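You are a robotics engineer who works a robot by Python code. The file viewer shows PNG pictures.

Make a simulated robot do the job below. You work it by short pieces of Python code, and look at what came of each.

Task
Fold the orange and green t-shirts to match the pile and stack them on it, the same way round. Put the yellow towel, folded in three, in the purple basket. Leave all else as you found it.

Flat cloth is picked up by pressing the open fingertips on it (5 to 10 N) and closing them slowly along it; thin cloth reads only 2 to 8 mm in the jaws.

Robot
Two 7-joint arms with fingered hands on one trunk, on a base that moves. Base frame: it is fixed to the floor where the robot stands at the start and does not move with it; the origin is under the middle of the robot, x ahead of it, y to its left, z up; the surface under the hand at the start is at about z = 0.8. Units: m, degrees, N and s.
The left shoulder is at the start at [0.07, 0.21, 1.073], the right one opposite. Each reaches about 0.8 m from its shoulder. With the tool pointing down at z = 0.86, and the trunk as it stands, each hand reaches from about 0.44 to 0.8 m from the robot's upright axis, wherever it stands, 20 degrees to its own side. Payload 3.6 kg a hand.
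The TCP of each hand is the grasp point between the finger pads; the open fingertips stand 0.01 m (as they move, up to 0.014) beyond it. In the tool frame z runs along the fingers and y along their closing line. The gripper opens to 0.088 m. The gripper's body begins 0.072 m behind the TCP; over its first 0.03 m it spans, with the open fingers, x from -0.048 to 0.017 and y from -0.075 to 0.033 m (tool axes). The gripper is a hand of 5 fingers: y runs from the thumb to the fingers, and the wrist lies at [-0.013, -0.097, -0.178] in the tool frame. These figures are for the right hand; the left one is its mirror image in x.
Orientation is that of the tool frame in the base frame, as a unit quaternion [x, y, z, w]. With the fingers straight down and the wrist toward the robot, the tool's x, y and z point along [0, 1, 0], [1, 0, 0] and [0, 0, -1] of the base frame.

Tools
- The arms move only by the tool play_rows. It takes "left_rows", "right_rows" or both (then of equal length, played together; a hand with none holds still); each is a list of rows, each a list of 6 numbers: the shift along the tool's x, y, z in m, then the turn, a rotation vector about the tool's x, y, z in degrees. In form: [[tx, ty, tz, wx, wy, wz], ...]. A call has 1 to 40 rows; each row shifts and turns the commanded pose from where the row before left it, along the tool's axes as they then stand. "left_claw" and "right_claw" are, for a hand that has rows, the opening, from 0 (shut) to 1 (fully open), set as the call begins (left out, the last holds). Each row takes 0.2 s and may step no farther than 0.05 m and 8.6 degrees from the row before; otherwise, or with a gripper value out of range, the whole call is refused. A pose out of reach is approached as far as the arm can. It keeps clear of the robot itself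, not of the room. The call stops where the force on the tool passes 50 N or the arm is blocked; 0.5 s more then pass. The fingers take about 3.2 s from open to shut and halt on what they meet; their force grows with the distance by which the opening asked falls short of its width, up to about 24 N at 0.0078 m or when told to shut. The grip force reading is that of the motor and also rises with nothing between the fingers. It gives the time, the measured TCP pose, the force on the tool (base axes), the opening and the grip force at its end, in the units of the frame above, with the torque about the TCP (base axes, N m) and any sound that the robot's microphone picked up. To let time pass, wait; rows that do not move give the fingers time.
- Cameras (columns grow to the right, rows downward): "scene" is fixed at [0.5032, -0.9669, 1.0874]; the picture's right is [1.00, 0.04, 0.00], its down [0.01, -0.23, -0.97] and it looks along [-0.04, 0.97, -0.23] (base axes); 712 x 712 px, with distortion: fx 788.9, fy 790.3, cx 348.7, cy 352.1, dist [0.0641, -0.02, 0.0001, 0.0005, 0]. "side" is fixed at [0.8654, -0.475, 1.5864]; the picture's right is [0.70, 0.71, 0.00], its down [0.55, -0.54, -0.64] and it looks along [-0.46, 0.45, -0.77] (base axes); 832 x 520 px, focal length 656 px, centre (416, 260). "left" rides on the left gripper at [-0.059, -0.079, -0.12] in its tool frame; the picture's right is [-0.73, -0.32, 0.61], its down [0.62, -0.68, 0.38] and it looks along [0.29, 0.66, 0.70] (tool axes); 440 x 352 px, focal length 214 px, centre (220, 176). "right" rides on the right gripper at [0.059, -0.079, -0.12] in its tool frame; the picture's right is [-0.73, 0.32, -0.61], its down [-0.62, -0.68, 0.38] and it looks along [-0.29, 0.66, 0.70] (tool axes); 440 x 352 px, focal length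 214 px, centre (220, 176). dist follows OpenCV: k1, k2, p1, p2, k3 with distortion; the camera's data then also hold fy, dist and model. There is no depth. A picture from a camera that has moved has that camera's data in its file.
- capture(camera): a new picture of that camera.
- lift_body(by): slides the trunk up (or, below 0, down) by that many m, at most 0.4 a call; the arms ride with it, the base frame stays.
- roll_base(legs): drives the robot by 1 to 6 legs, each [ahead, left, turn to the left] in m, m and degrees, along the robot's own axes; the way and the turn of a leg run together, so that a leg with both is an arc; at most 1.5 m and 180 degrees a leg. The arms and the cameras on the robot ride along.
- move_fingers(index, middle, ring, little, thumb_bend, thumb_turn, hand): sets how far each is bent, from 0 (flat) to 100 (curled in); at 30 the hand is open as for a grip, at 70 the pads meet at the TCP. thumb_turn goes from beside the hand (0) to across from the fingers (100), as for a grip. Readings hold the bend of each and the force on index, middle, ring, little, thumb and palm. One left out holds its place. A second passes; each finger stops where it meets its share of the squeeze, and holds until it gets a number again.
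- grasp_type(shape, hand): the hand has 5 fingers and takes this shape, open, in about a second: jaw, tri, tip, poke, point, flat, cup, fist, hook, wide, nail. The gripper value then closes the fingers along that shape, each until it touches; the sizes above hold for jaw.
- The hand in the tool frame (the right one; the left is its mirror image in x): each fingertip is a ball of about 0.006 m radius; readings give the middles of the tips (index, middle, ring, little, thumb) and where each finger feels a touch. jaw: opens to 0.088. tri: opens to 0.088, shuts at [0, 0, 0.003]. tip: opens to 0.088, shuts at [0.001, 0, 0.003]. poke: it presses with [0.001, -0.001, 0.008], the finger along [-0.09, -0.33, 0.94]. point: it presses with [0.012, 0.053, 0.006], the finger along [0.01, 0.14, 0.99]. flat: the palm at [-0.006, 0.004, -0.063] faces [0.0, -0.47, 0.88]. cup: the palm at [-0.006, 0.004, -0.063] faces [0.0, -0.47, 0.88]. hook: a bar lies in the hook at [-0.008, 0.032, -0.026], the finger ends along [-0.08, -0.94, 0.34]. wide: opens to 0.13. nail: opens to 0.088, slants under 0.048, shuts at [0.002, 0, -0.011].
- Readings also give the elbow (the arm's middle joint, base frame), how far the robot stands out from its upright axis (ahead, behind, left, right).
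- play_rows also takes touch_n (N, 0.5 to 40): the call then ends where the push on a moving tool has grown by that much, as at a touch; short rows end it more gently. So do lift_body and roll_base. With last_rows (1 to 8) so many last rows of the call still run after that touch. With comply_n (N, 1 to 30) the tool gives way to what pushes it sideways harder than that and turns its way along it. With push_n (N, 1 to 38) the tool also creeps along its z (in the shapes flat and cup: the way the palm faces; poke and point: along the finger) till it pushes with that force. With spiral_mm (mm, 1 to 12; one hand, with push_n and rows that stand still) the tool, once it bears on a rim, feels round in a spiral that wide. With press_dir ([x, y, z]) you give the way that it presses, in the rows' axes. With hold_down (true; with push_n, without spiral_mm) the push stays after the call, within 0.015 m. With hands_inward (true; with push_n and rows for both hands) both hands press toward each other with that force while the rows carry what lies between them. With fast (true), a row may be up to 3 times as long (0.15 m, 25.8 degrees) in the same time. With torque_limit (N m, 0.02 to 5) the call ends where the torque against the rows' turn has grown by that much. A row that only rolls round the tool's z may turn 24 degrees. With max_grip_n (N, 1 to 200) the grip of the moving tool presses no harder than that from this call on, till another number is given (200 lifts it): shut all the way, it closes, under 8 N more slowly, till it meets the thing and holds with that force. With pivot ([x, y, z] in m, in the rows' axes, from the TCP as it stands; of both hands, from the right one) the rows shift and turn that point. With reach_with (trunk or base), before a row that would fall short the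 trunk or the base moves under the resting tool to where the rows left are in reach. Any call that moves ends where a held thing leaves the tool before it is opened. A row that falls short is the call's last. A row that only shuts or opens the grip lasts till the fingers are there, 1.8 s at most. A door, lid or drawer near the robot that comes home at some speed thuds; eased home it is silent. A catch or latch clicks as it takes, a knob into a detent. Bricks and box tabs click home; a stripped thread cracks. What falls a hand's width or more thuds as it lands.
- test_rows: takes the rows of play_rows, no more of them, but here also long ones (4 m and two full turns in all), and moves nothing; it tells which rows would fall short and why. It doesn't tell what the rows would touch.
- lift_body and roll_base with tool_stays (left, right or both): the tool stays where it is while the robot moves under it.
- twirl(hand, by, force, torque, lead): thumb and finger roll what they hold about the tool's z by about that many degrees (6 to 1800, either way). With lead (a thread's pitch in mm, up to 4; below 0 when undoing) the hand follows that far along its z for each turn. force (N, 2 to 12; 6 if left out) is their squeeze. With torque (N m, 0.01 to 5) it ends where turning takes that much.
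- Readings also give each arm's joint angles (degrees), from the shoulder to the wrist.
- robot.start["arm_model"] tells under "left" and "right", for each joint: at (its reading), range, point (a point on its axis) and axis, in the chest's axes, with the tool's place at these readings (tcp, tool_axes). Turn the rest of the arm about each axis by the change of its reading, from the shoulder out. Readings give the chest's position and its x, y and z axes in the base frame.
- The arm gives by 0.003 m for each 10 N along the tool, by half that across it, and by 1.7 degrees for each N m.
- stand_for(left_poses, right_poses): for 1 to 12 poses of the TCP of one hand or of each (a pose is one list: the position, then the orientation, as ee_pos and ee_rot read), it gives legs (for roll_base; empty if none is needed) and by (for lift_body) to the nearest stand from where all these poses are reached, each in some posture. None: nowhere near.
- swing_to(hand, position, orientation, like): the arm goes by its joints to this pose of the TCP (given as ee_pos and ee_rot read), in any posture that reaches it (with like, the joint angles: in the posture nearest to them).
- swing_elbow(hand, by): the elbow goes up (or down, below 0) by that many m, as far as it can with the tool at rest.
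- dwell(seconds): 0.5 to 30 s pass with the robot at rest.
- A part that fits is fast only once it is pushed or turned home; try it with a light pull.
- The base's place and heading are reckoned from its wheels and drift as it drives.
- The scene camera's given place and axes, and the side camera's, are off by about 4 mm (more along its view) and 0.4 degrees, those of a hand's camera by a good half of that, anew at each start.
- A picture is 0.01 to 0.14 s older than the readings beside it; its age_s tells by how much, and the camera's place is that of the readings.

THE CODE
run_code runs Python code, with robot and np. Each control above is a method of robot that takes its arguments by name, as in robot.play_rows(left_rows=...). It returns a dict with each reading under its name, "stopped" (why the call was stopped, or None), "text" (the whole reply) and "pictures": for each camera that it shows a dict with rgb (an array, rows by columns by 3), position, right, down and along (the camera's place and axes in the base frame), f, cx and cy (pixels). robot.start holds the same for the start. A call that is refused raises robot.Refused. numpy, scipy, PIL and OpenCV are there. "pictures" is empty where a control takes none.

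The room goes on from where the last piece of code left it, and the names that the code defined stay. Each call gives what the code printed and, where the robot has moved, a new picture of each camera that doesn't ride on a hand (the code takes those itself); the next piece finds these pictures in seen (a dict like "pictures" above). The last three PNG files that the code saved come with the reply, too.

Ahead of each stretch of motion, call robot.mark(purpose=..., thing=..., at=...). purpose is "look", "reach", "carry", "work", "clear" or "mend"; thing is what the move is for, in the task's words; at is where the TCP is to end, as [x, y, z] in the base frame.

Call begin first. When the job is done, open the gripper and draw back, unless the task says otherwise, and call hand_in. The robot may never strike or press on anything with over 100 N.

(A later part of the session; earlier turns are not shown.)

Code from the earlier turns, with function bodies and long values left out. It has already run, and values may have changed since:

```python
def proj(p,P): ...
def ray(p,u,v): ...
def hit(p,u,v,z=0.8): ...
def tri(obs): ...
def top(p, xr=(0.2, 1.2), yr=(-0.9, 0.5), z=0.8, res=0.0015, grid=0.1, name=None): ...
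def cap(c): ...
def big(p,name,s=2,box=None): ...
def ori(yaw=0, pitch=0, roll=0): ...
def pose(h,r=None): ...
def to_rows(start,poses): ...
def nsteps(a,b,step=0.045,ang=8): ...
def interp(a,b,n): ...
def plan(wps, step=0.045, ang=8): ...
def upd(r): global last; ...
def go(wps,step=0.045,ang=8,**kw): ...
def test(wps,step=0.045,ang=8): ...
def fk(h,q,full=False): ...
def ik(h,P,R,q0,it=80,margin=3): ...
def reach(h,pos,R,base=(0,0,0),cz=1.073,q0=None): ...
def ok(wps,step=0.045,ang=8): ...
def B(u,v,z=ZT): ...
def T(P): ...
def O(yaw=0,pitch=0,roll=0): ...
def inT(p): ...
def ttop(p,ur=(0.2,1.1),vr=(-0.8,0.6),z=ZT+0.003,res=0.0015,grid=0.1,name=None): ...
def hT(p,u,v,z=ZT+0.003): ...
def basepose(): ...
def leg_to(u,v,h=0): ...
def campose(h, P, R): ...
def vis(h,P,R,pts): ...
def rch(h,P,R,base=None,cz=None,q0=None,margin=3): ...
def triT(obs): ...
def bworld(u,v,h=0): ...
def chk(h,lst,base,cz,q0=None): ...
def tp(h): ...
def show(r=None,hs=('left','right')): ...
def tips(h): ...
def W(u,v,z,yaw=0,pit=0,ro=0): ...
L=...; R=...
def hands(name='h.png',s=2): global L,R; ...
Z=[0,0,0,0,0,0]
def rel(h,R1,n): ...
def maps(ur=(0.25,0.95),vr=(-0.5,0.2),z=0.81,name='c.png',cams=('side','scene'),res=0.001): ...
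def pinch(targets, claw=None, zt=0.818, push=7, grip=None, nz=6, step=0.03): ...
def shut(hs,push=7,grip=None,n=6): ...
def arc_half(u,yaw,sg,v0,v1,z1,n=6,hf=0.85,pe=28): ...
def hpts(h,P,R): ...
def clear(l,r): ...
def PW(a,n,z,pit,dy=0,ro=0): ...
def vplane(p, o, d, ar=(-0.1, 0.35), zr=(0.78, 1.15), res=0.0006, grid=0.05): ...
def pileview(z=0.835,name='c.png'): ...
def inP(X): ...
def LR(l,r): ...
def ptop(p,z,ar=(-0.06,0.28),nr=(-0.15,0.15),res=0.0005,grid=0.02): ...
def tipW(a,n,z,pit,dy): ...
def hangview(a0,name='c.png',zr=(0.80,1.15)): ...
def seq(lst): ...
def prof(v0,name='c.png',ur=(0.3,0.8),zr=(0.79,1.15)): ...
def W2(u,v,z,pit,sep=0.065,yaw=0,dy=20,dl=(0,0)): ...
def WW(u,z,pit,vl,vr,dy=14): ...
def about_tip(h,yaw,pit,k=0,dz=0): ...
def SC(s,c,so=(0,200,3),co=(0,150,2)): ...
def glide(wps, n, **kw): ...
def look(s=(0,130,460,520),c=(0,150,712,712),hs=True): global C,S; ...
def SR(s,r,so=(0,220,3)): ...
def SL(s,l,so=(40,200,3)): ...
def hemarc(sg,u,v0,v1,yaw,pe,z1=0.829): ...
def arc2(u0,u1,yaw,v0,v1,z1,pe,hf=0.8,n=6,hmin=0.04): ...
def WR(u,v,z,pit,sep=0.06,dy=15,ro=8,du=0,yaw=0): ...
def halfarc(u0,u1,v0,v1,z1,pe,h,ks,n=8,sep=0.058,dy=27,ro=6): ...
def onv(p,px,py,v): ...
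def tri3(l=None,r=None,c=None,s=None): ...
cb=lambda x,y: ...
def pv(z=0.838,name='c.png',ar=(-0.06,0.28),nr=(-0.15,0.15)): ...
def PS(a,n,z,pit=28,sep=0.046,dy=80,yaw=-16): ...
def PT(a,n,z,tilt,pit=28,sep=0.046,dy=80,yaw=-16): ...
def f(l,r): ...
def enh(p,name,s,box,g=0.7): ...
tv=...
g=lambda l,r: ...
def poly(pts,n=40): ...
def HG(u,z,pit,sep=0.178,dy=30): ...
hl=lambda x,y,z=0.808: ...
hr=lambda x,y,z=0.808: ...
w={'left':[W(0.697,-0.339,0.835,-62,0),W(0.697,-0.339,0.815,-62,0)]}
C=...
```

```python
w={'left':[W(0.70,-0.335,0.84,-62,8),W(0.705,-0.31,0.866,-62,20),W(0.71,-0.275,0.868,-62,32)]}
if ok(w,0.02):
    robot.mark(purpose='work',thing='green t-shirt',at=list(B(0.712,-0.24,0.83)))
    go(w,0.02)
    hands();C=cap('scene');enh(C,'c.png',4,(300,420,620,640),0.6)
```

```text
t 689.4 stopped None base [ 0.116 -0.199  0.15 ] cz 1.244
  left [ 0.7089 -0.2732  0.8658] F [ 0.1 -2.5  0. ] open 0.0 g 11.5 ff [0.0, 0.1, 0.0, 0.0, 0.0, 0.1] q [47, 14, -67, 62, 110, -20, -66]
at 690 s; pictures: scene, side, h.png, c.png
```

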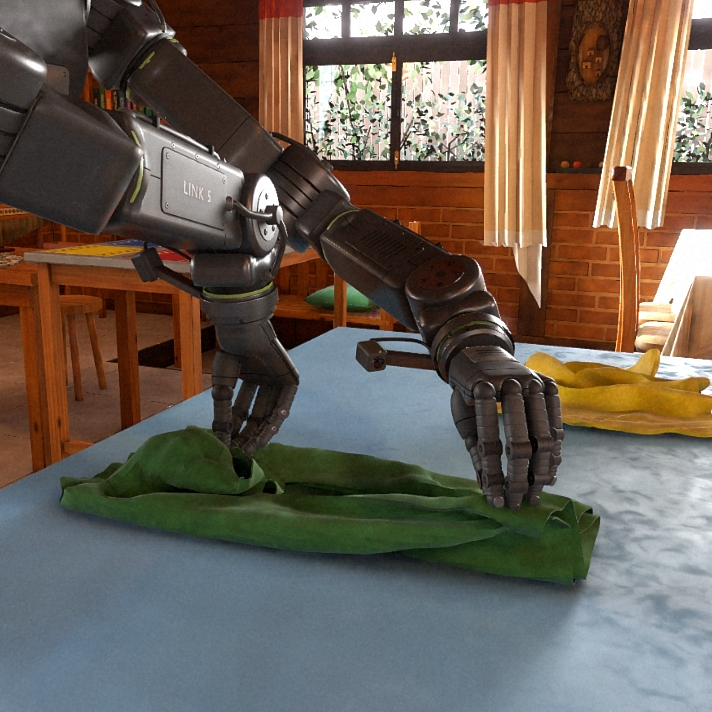

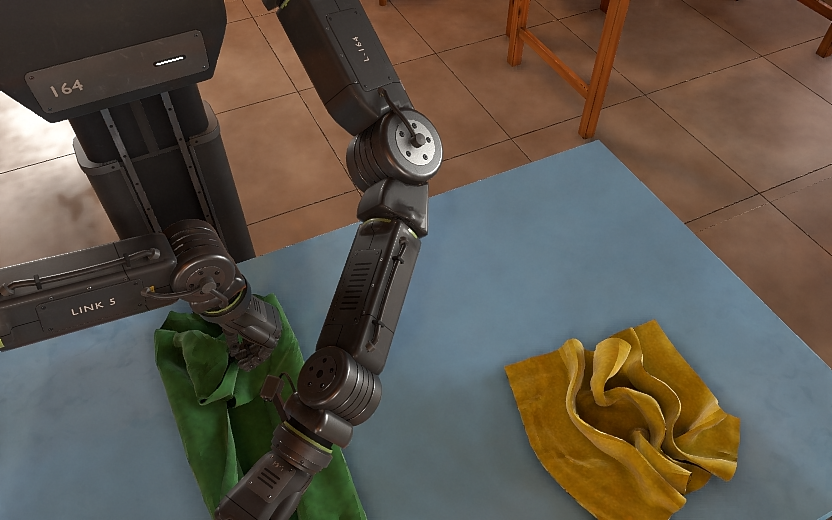

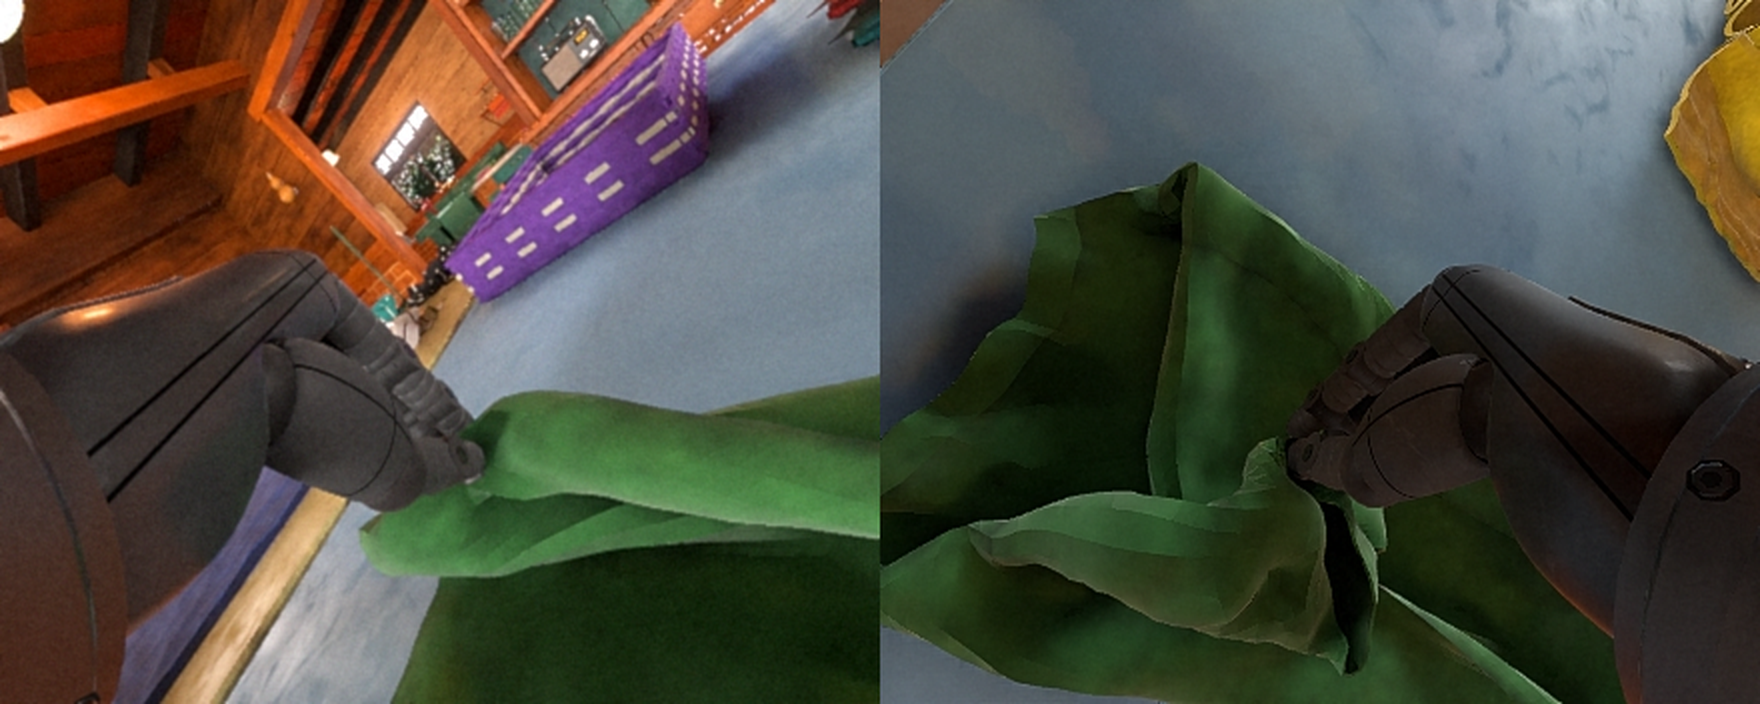

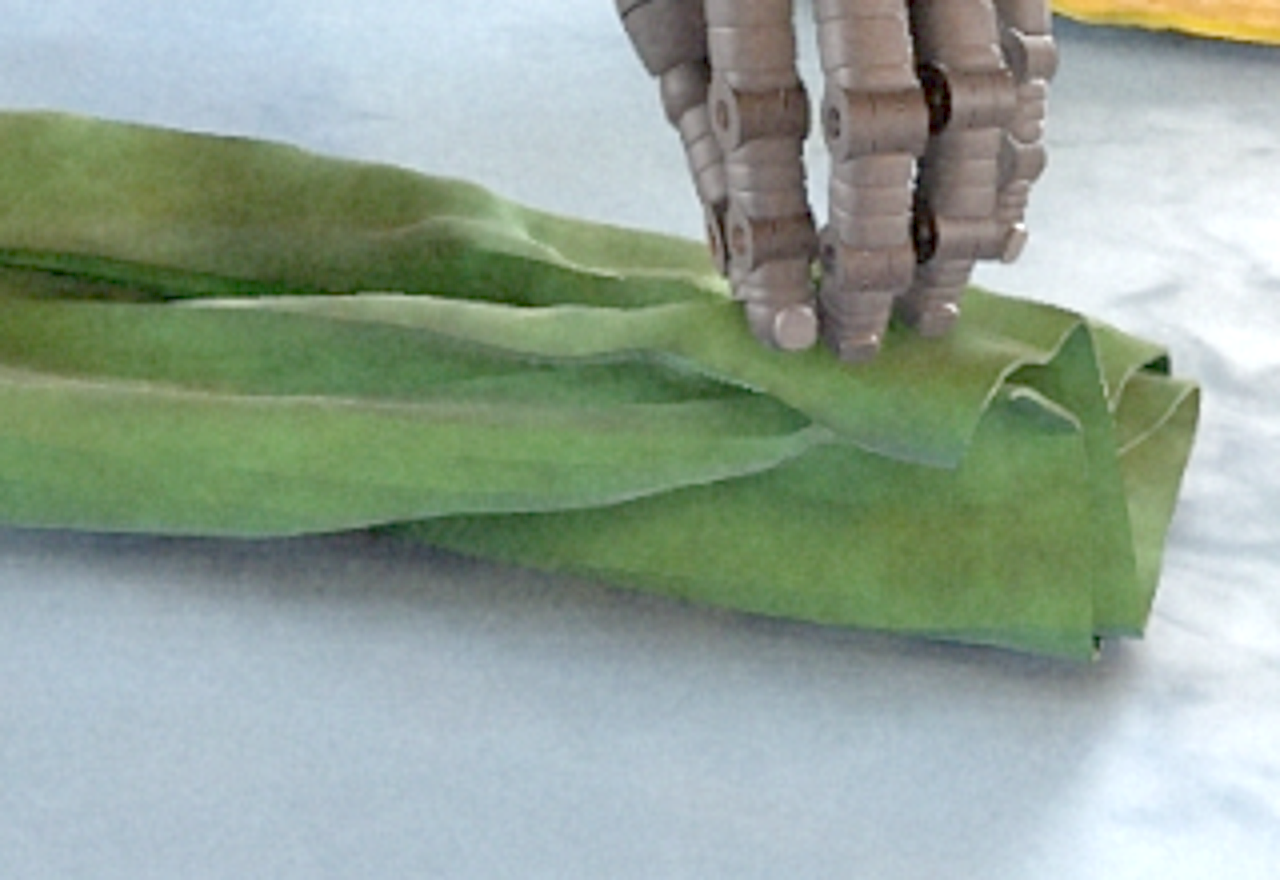

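```python
w={'left':[W(0.712,-0.235,0.858,-62,38),W(0.712,-0.225,0.842,-62,40),W(0.712,-0.24,0.829,-62,38)]}
if ok(w,0.015):
    go(w,0.015)
    C=cap('scene');enh(C,'c0.png',4,(300,420,620,640),0.6)
    hands()
```

```text
t 691.7 stopped None base [ 0.116 -0.199  0.15 ] cz 1.2441
  left [ 0.7109 -0.2399  0.8292] F [ 0.4 -2.2 -0.2] open 0.0 g 11.9 ff [0.0, 0.0, 0.0, 0.0, 0.0, 0.0] q [37, 10, -47, 51, 119, -32, -95]
at 692 s; pictures: scene, side, c0.png, h.png
```

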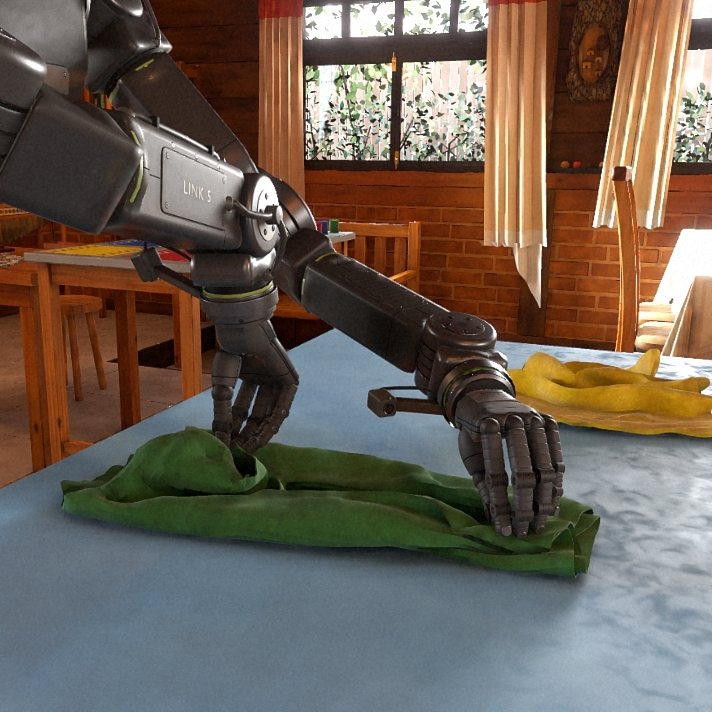

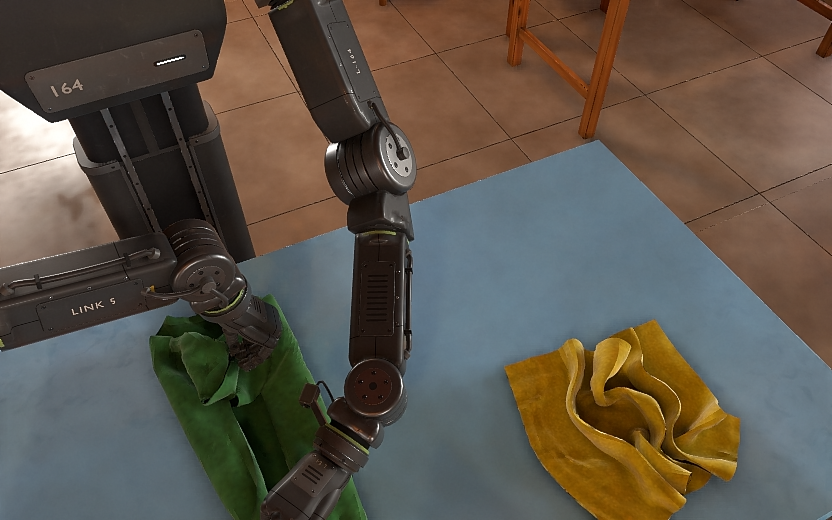

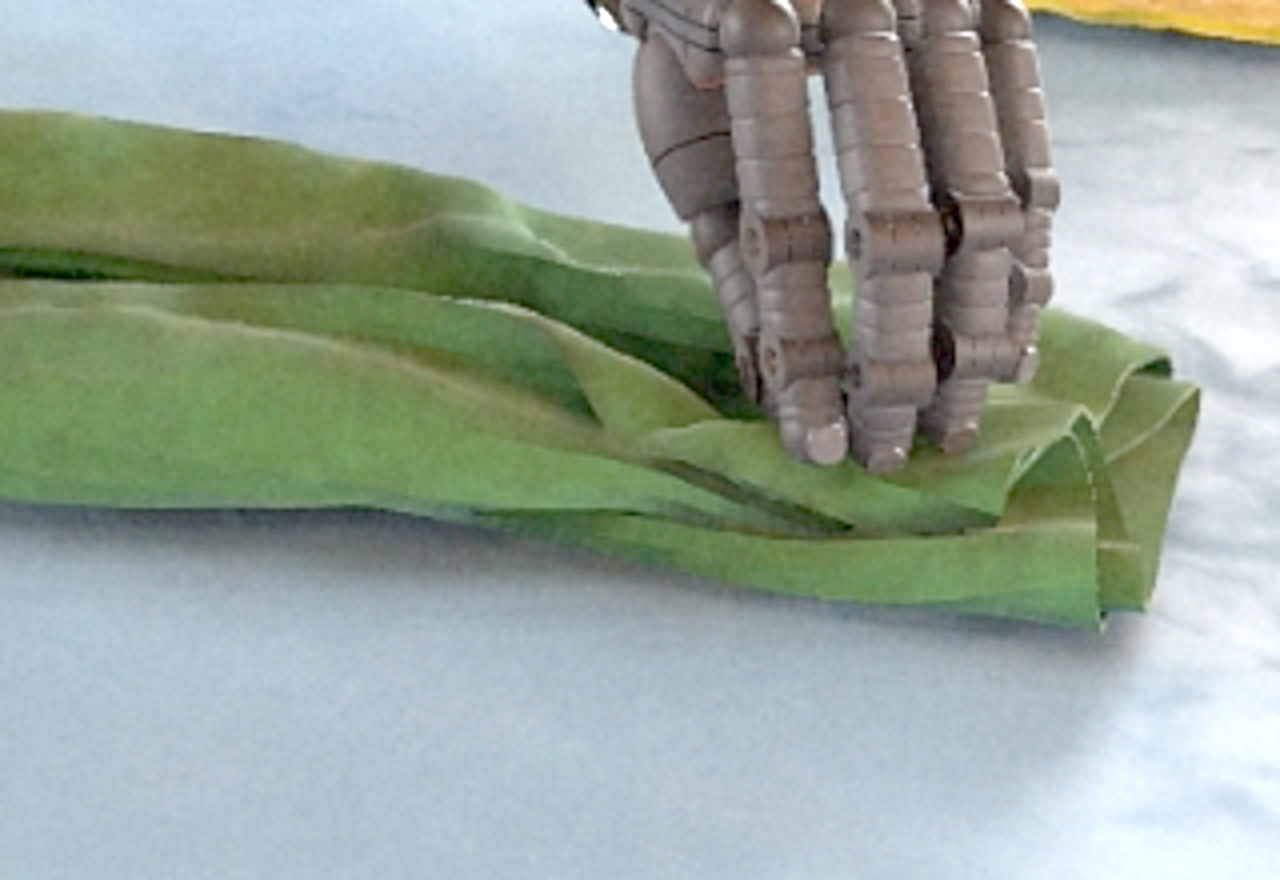

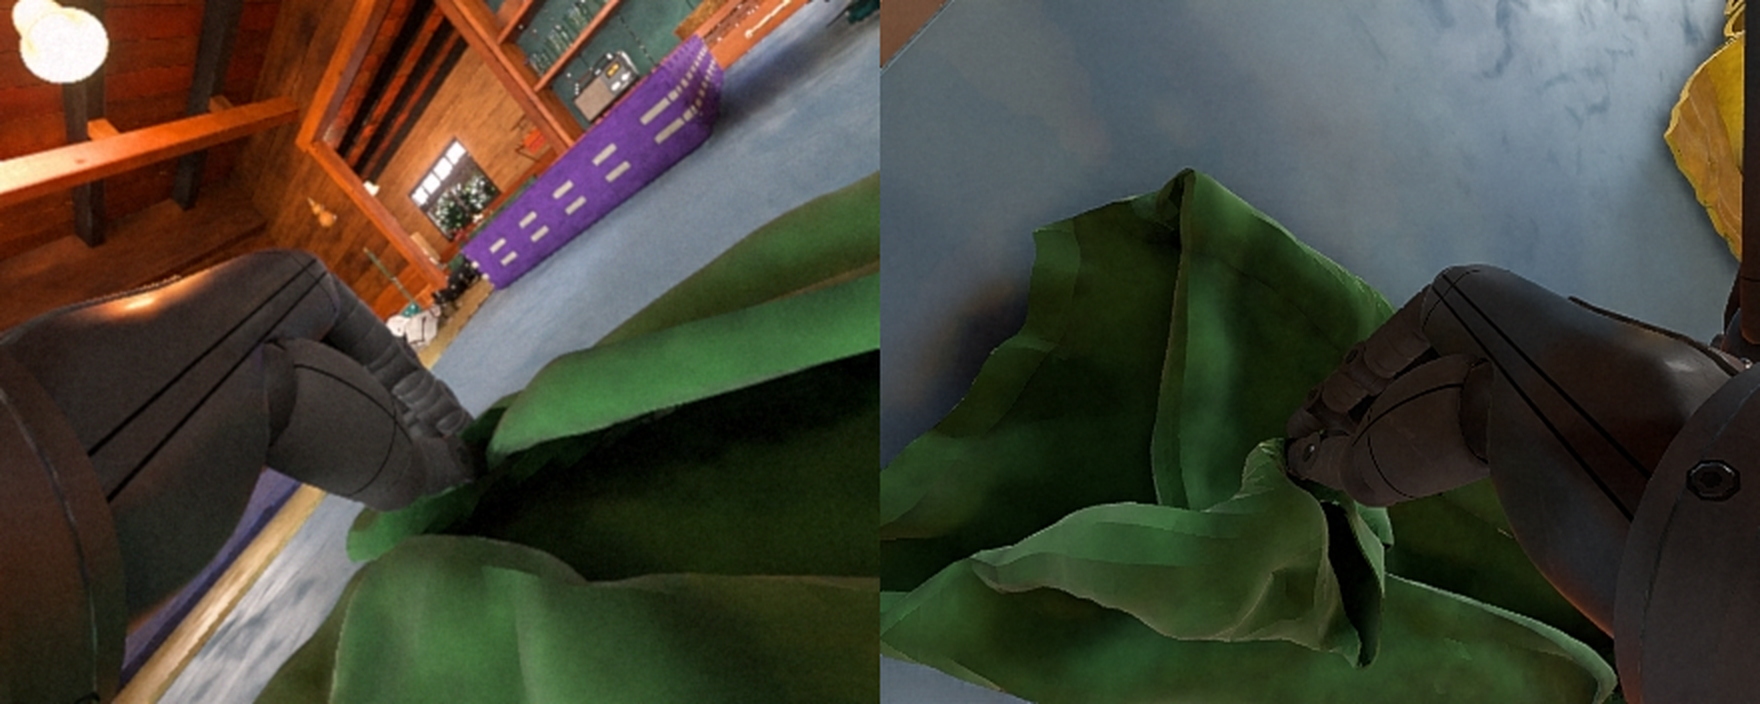

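```python
robot.mark(purpose='clear',thing='green t-shirt',at=list(B(0.455,-0.22,0.91)))
glide({'right':W(0.456,-0.172,0.848,80,-24),'left':W(0.711,-0.228,0.838,-62,32)},6,left_claw=0.3,right_claw=0.38)
w={'right':[W(0.455,-0.165,0.88,80,-20),W(0.455,-0.24,0.915,82,-15)],'left':[W(0.708,-0.215,0.865,-62,24),W(0.70,-0.225,0.895,-62,12)]}
if ok(w,0.03):
    go(w,0.03)
    hands();S=cap('side');C=cap('scene');enh(C,'c.png',2.8,(50,400,620,600),0.6)
```

```text
t 693.6 stopped None base [ 0.116 -0.199  0.15 ] cz 1.2445
  right [ 0.456  -0.1718  0.8481] F [-0.7  0.3  1.2] open 0.0341 g 0.0 ff [0.1, 0.1, 0.0, 0.0, 0.1, 0.0] q [65, 18, -101, 107, 58, -68, 14]
  left [ 0.7114 -0.2279  0.8377] F [-0.2 -2.4 -0.8] open 0.0271 g 0.0 ff [0.0, 0.0, 0.0, 0.0, 0.0, 0.0] q [42, 16, -59, 57, 116, -28, -81]
t 696.5 stopped None base [ 0.116 -0.199  0.15 ] cz 1.2446
  right [ 0.4549 -0.2416  0.9146] F [-0.3  0.9  0.4] open 0.0341 g 0.0 ff [0.0, 0.1, 0.0, 0.1, 0.0, 0.1] q [69, 39, -96, 126, 64, -62, 7]
  left [ 0.7015 -0.227   0.8944] F [-0.1 -1.   0.1] open 0.0271 g 0.0 ff [0.0, 0.0, 0.0, 0.0, 0.0, 0.1] q [69, 22, -92, 72, 89, -27, -20]
at 697 s; pictures: scene, side, h.png, c.png
```

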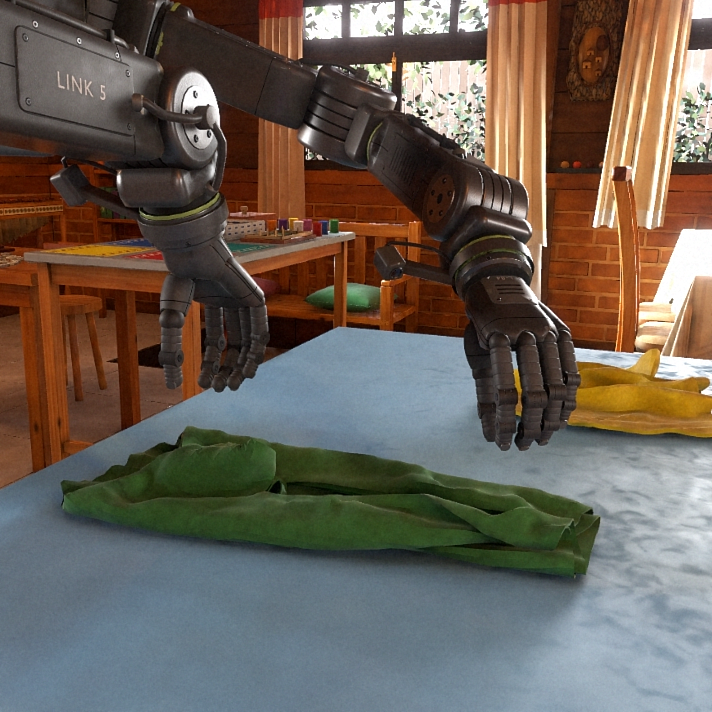

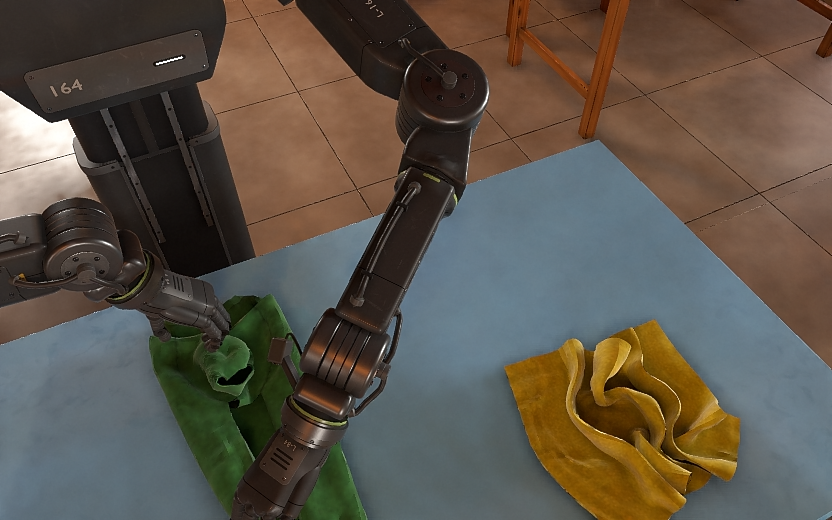

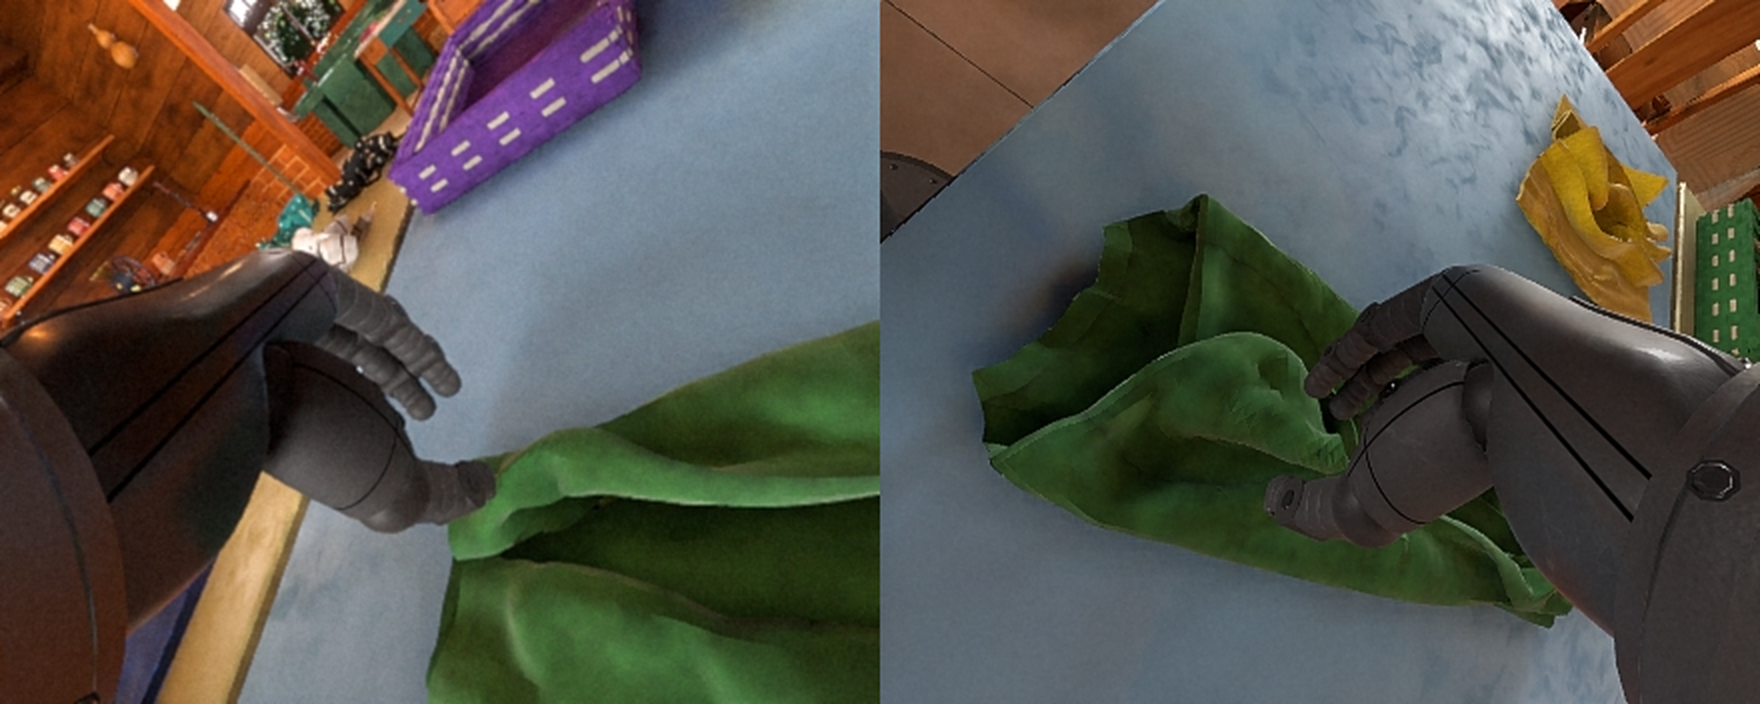

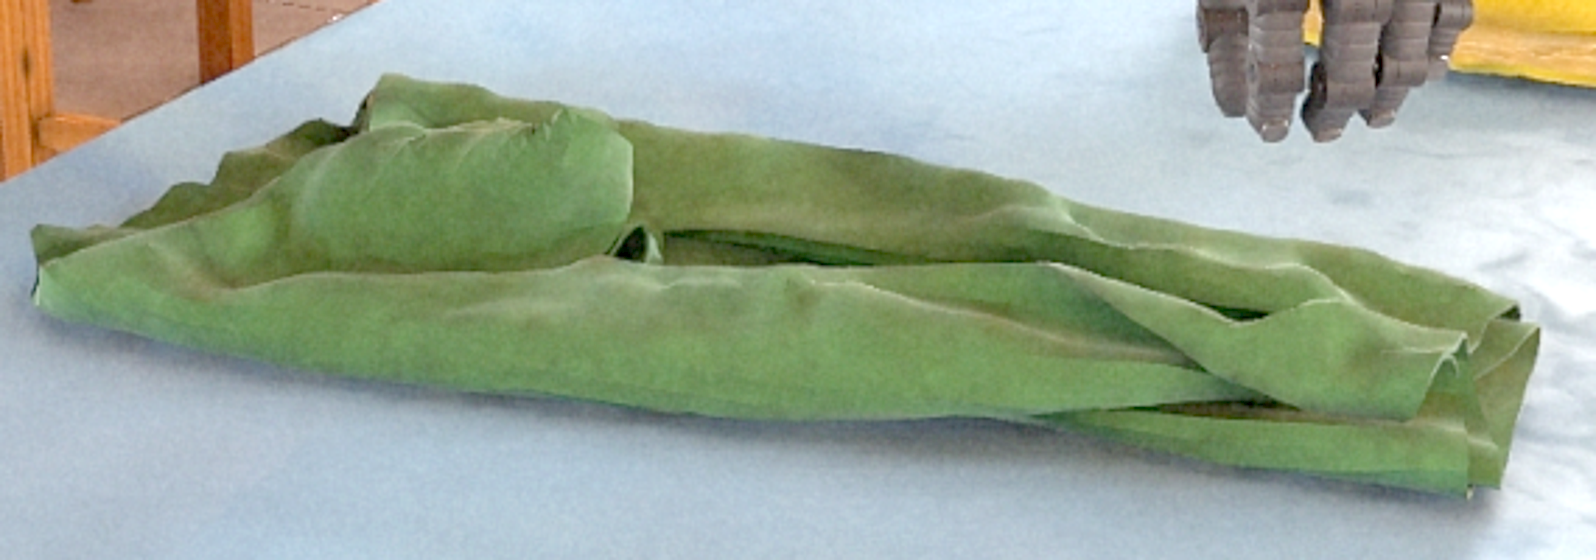

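```python
w0={'right':[W(0.45,-0.283,0.895,85,-15)],'left':[W(0.713,-0.28,0.87,-62,0)]}
w={'right':[W(0.45,-0.285,0.843,85,-15),W(0.45,-0.22,0.843,85,-15),W(0.45,-0.15,0.843,85,-15),W(0.45,-0.14,0.89,85,-15)],
   'left':[W(0.716,-0.283,0.829,-62,-4),W(0.716,-0.225,0.831,-62,-6),W(0.716,-0.155,0.836,-62,-6),W(0.71,-0.145,0.885,-62,-4)]}
print([clear(a,b) for a,b in zip(w['left'],w['right'])])
if ok({h:w0[h]+w[h] for h in w},0.025):
    robot.mark(purpose='work',thing='green t-shirt',at=list(B(0.45,-0.15,0.843)))
    go(w0,0.015,left_claw=0.05)
    go(w,0.025)
    hands();S=cap('side');C=cap('scene');enh(C,'c.png',2.8,(50,400,620,600),0.6)
```

```text
[0.112, 0.114, 0.114, 0.107]
t 697.9 stopped None base [ 0.116 -0.199  0.15 ] cz 1.2446
  right [ 0.4497 -0.2828  0.8953] F [-0.1  0.1  0.7] open 0.0341 g 0.0 ff [0.0, 0.1, 0.0, 0.0, 0.0, 0.0] q [68, 47, -98, 127, 64, -59, -2]
  left [ 0.7125 -0.2802  0.8697] F [-1.  -0.4 -0.6] open 0.0066 g 3.2 ff [0.1, 0.0, 0.0, 0.0, 0.0, 0.0] q [70, 3, -94, 50, 90, -38, -20]
t 701.7 stopped None base [ 0.116 -0.199  0.15 ] cz 1.2443
  right [ 0.4503 -0.1397  0.8907] F [-0.3  0.4  0.5] open 0.0341 g 0.1 ff [0.1, 0.0, 0.0, 0.1, 0.1, 0.1] q [66, 19, -95, 112, 59, -65, 11]
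  left [ 0.7098 -0.1437  0.8848] F [-1.  -0.2 -0.6] open 0.004 g 0.1 ff [0.0, 0.0, 0.1, 0.0, 0.0, 0.0] q [72, 24, -93, 67, 92, -44, -24]
at 702 s; pictures: scene, side, h.png, c.png
```

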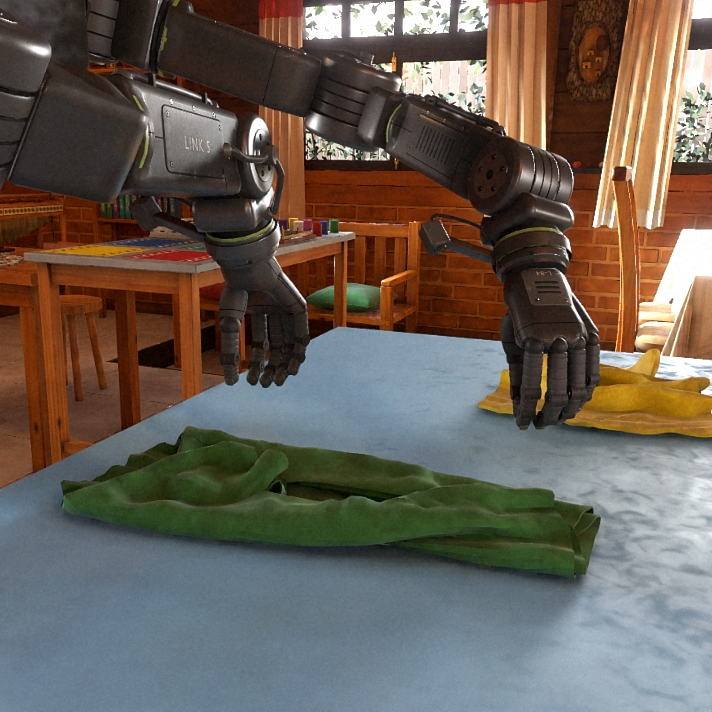

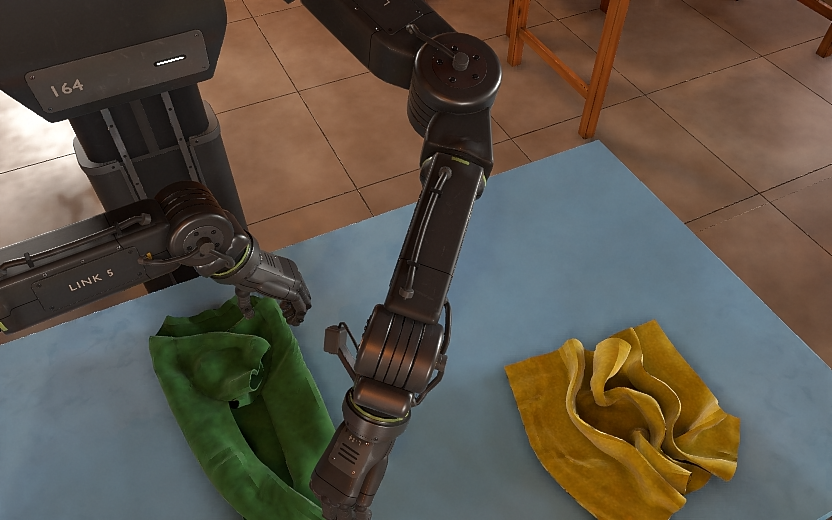

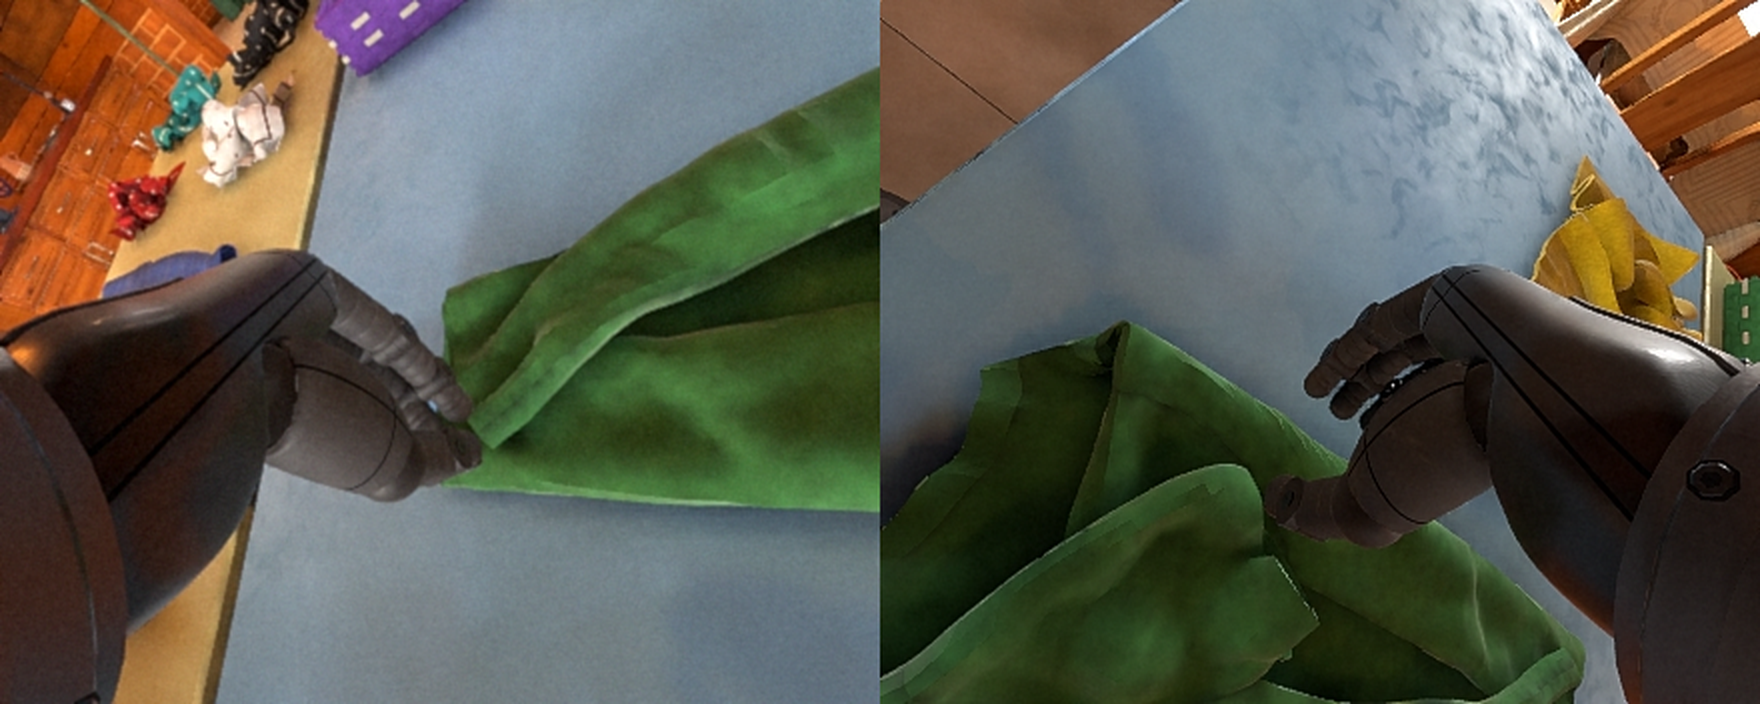

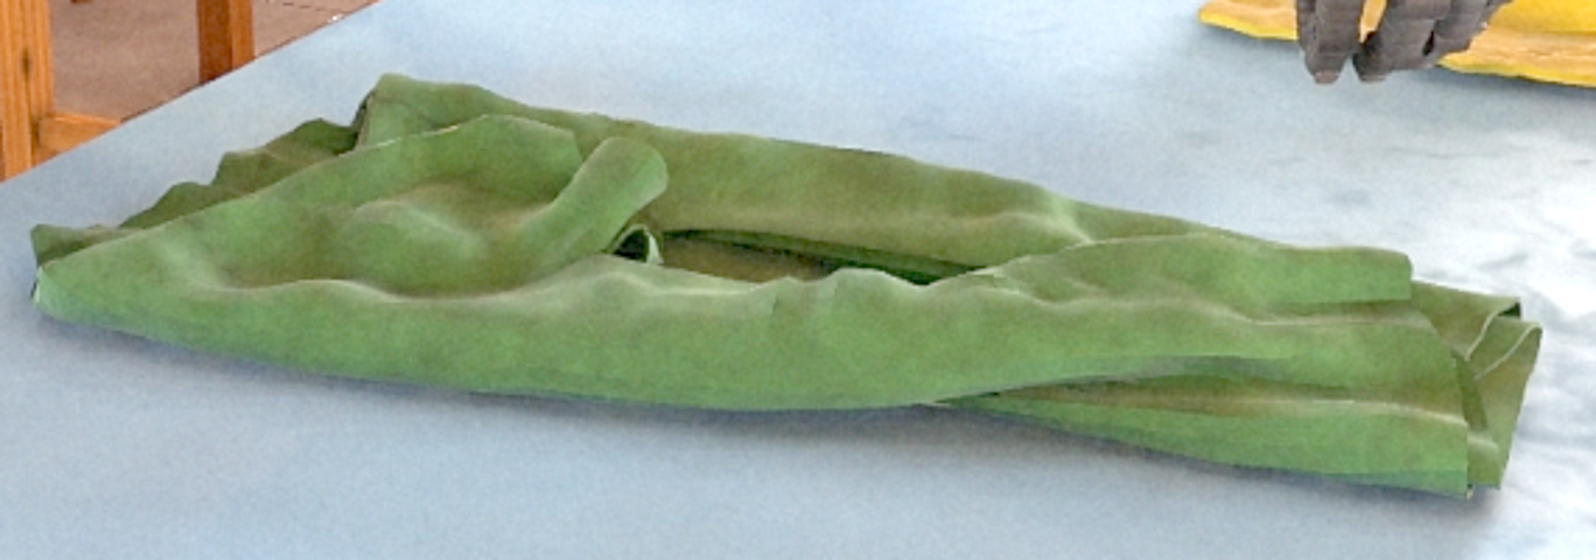

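```python
w={'left':[W(0.60,-0.11,0.91,-52,0,-2),W(0.43,-0.135,0.89,-30,2,-6)],'right':[W(0.44,-0.24,0.90,60,-8,2),W(0.43,-0.285,0.89,30,2,6)]}
print([clear(a,b) for a,b in zip(w['left'],w['right'])])
if ok(w,0.035):
    robot.mark(purpose='reach',thing='green t-shirt',at=list(B(0.39,-0.15,0.817)))
    go(w,0.035,left_claw=0.4,right_claw=0.4)
    hands();S=cap('side');C=cap('scene');tv((0.28,0.8),(-0.34,-0.08),0.815,0.0006,[L,R,S,C],grid=0.02,name='m.png')
```

```text
[0.126, 0.098]
t 704.5 stopped None base [ 0.116 -0.199  0.15 ] cz 1.2443
  left [ 0.4303 -0.1357  0.8895] F [-0.6 -1.5 -0.1] open 0.0345 g 0.3 ff [0.0, 0.0, 0.0, 0.0, 0.1, 0.0] q [47, 51, -94, 140, 9, -66, 71]
  right [ 0.4291 -0.2855  0.8907] F [ 0.9 -0.1  0.2] open 0.0359 g 0.0 ff [0.0, 0.0, 0.0, 0.0, 0.0, 0.0] q [40, 58, -86, 142, 11, -61, 66]
at 705 s; pictures: scene, side, h.png, m.png
```

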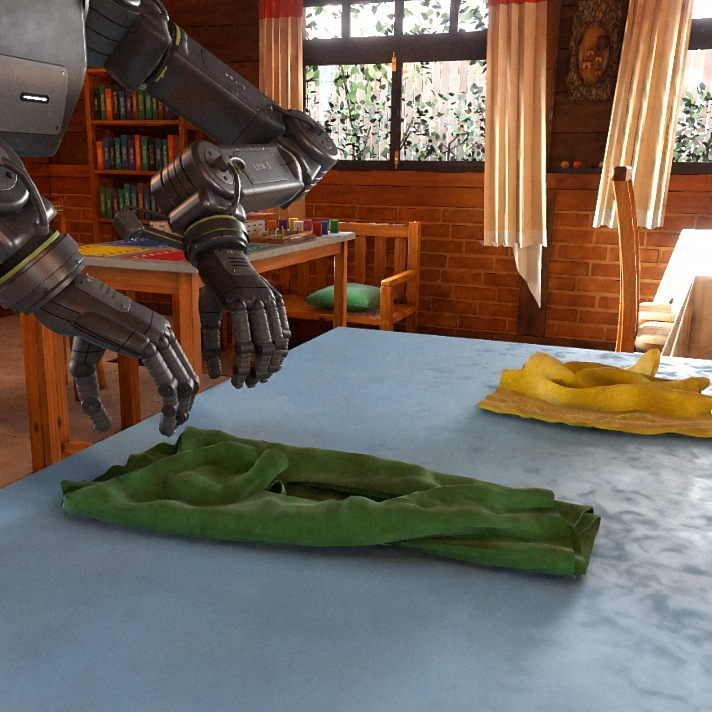

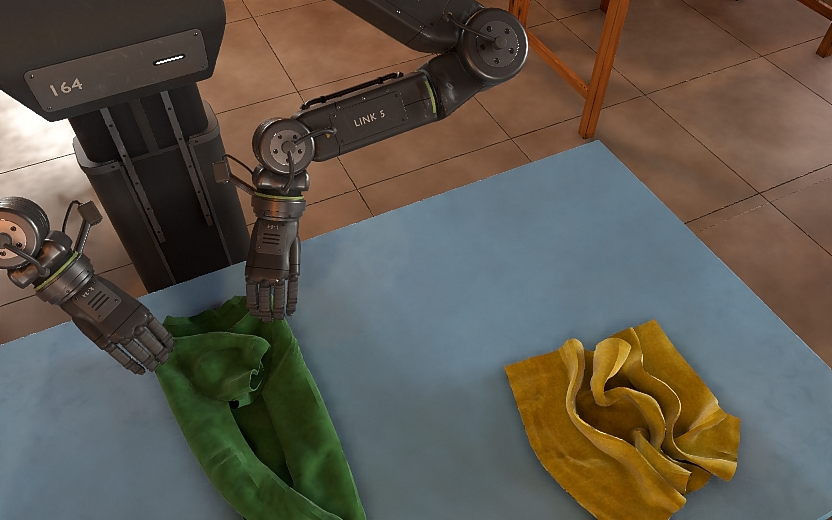

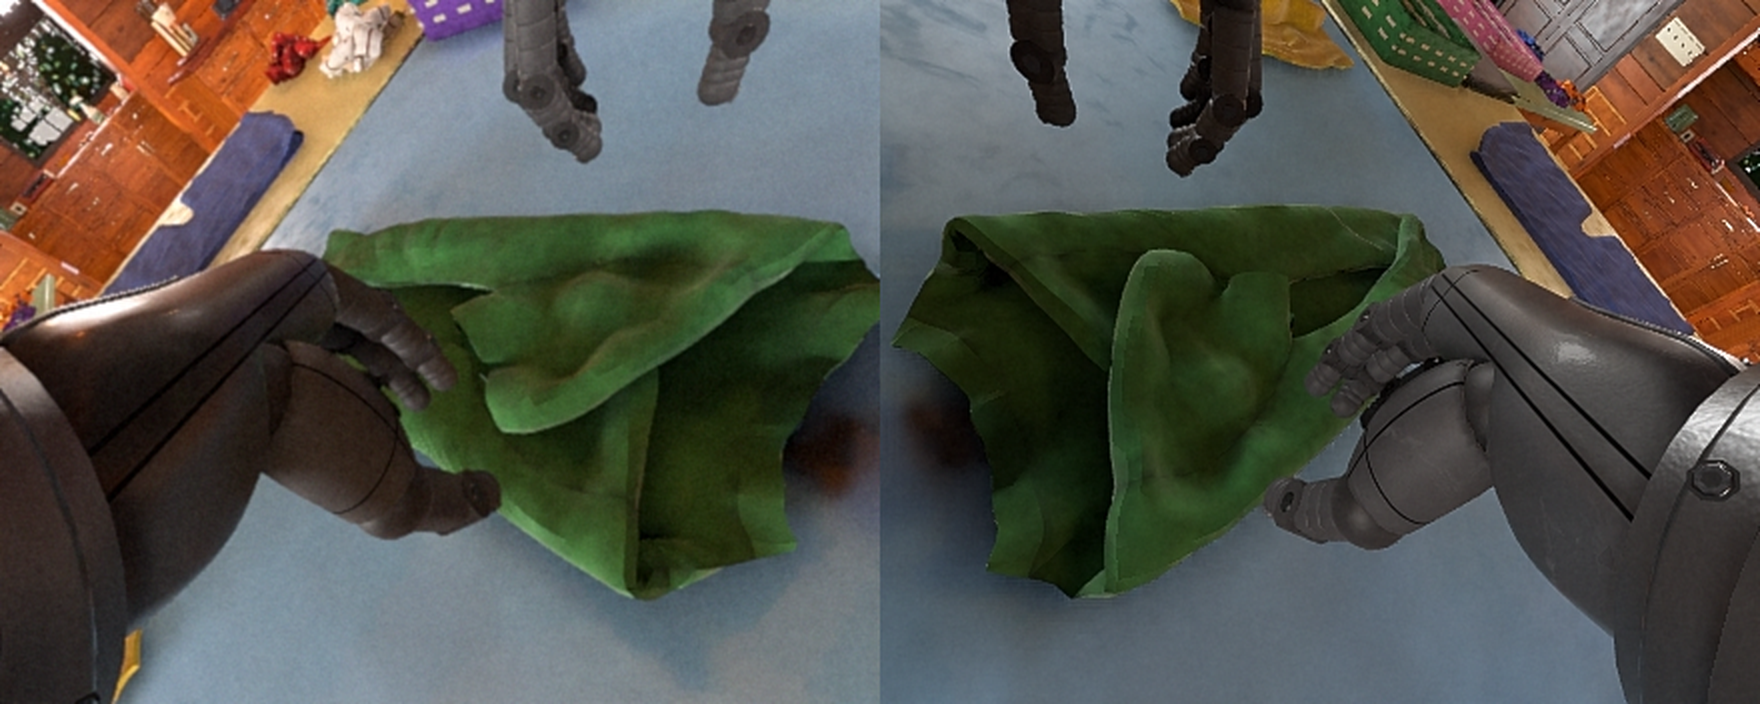

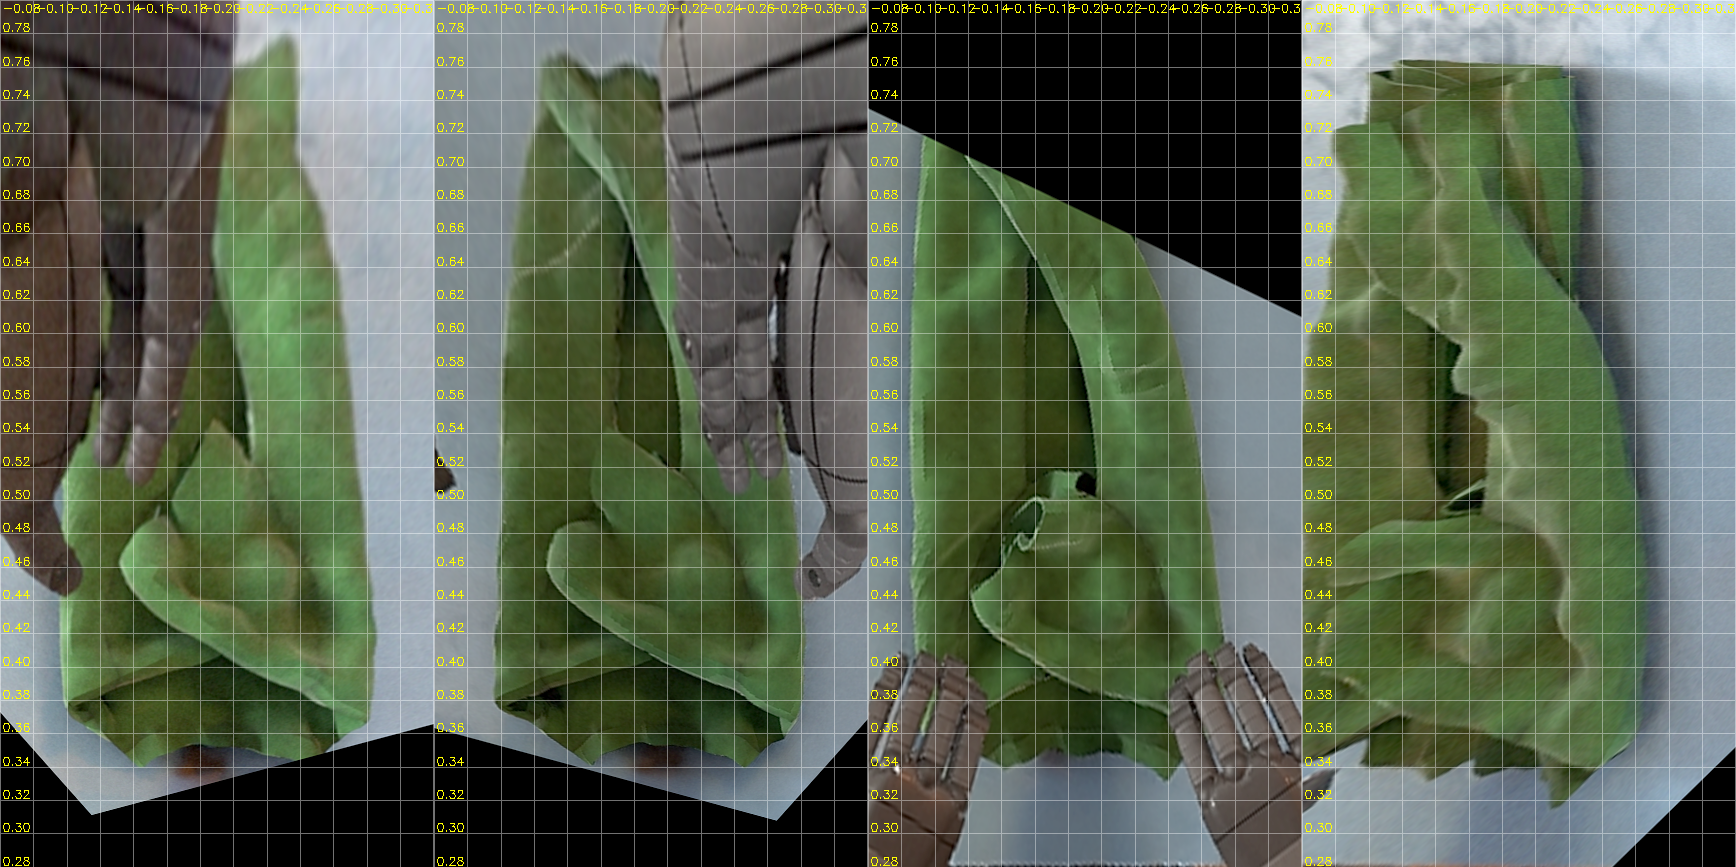

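```python
vc=-0.2105
pre=seq([WR(0.395,vc,0.85,2,0.06,27,6),WR(0.392,vc,0.819,2,0.06,27,6)])
for ue,pe in [(0.708,-25),(0.705,-18),(0.70,-12)]:
    arc=seq(halfarc(0.392,ue,vc,-0.204,0.847,pe,0.105,range(1,9)))
    print(ue,pe,ok({h:pre[h]+[(pre[h][-1][0]-[0,0,0.008],pre[h][-1][1])]+arc[h] for h in pre},0.04))
print([clear(a,b) for a,b in zip(arc['left'],arc['right'])])
```

```text
0.708 -25 True
0.705 -18 True
0.7 -12 True
[0.062, 0.059, 0.055, 0.051, 0.048, 0.044, 0.04, 0.036]
at 705 s; pictures: scene, side
```

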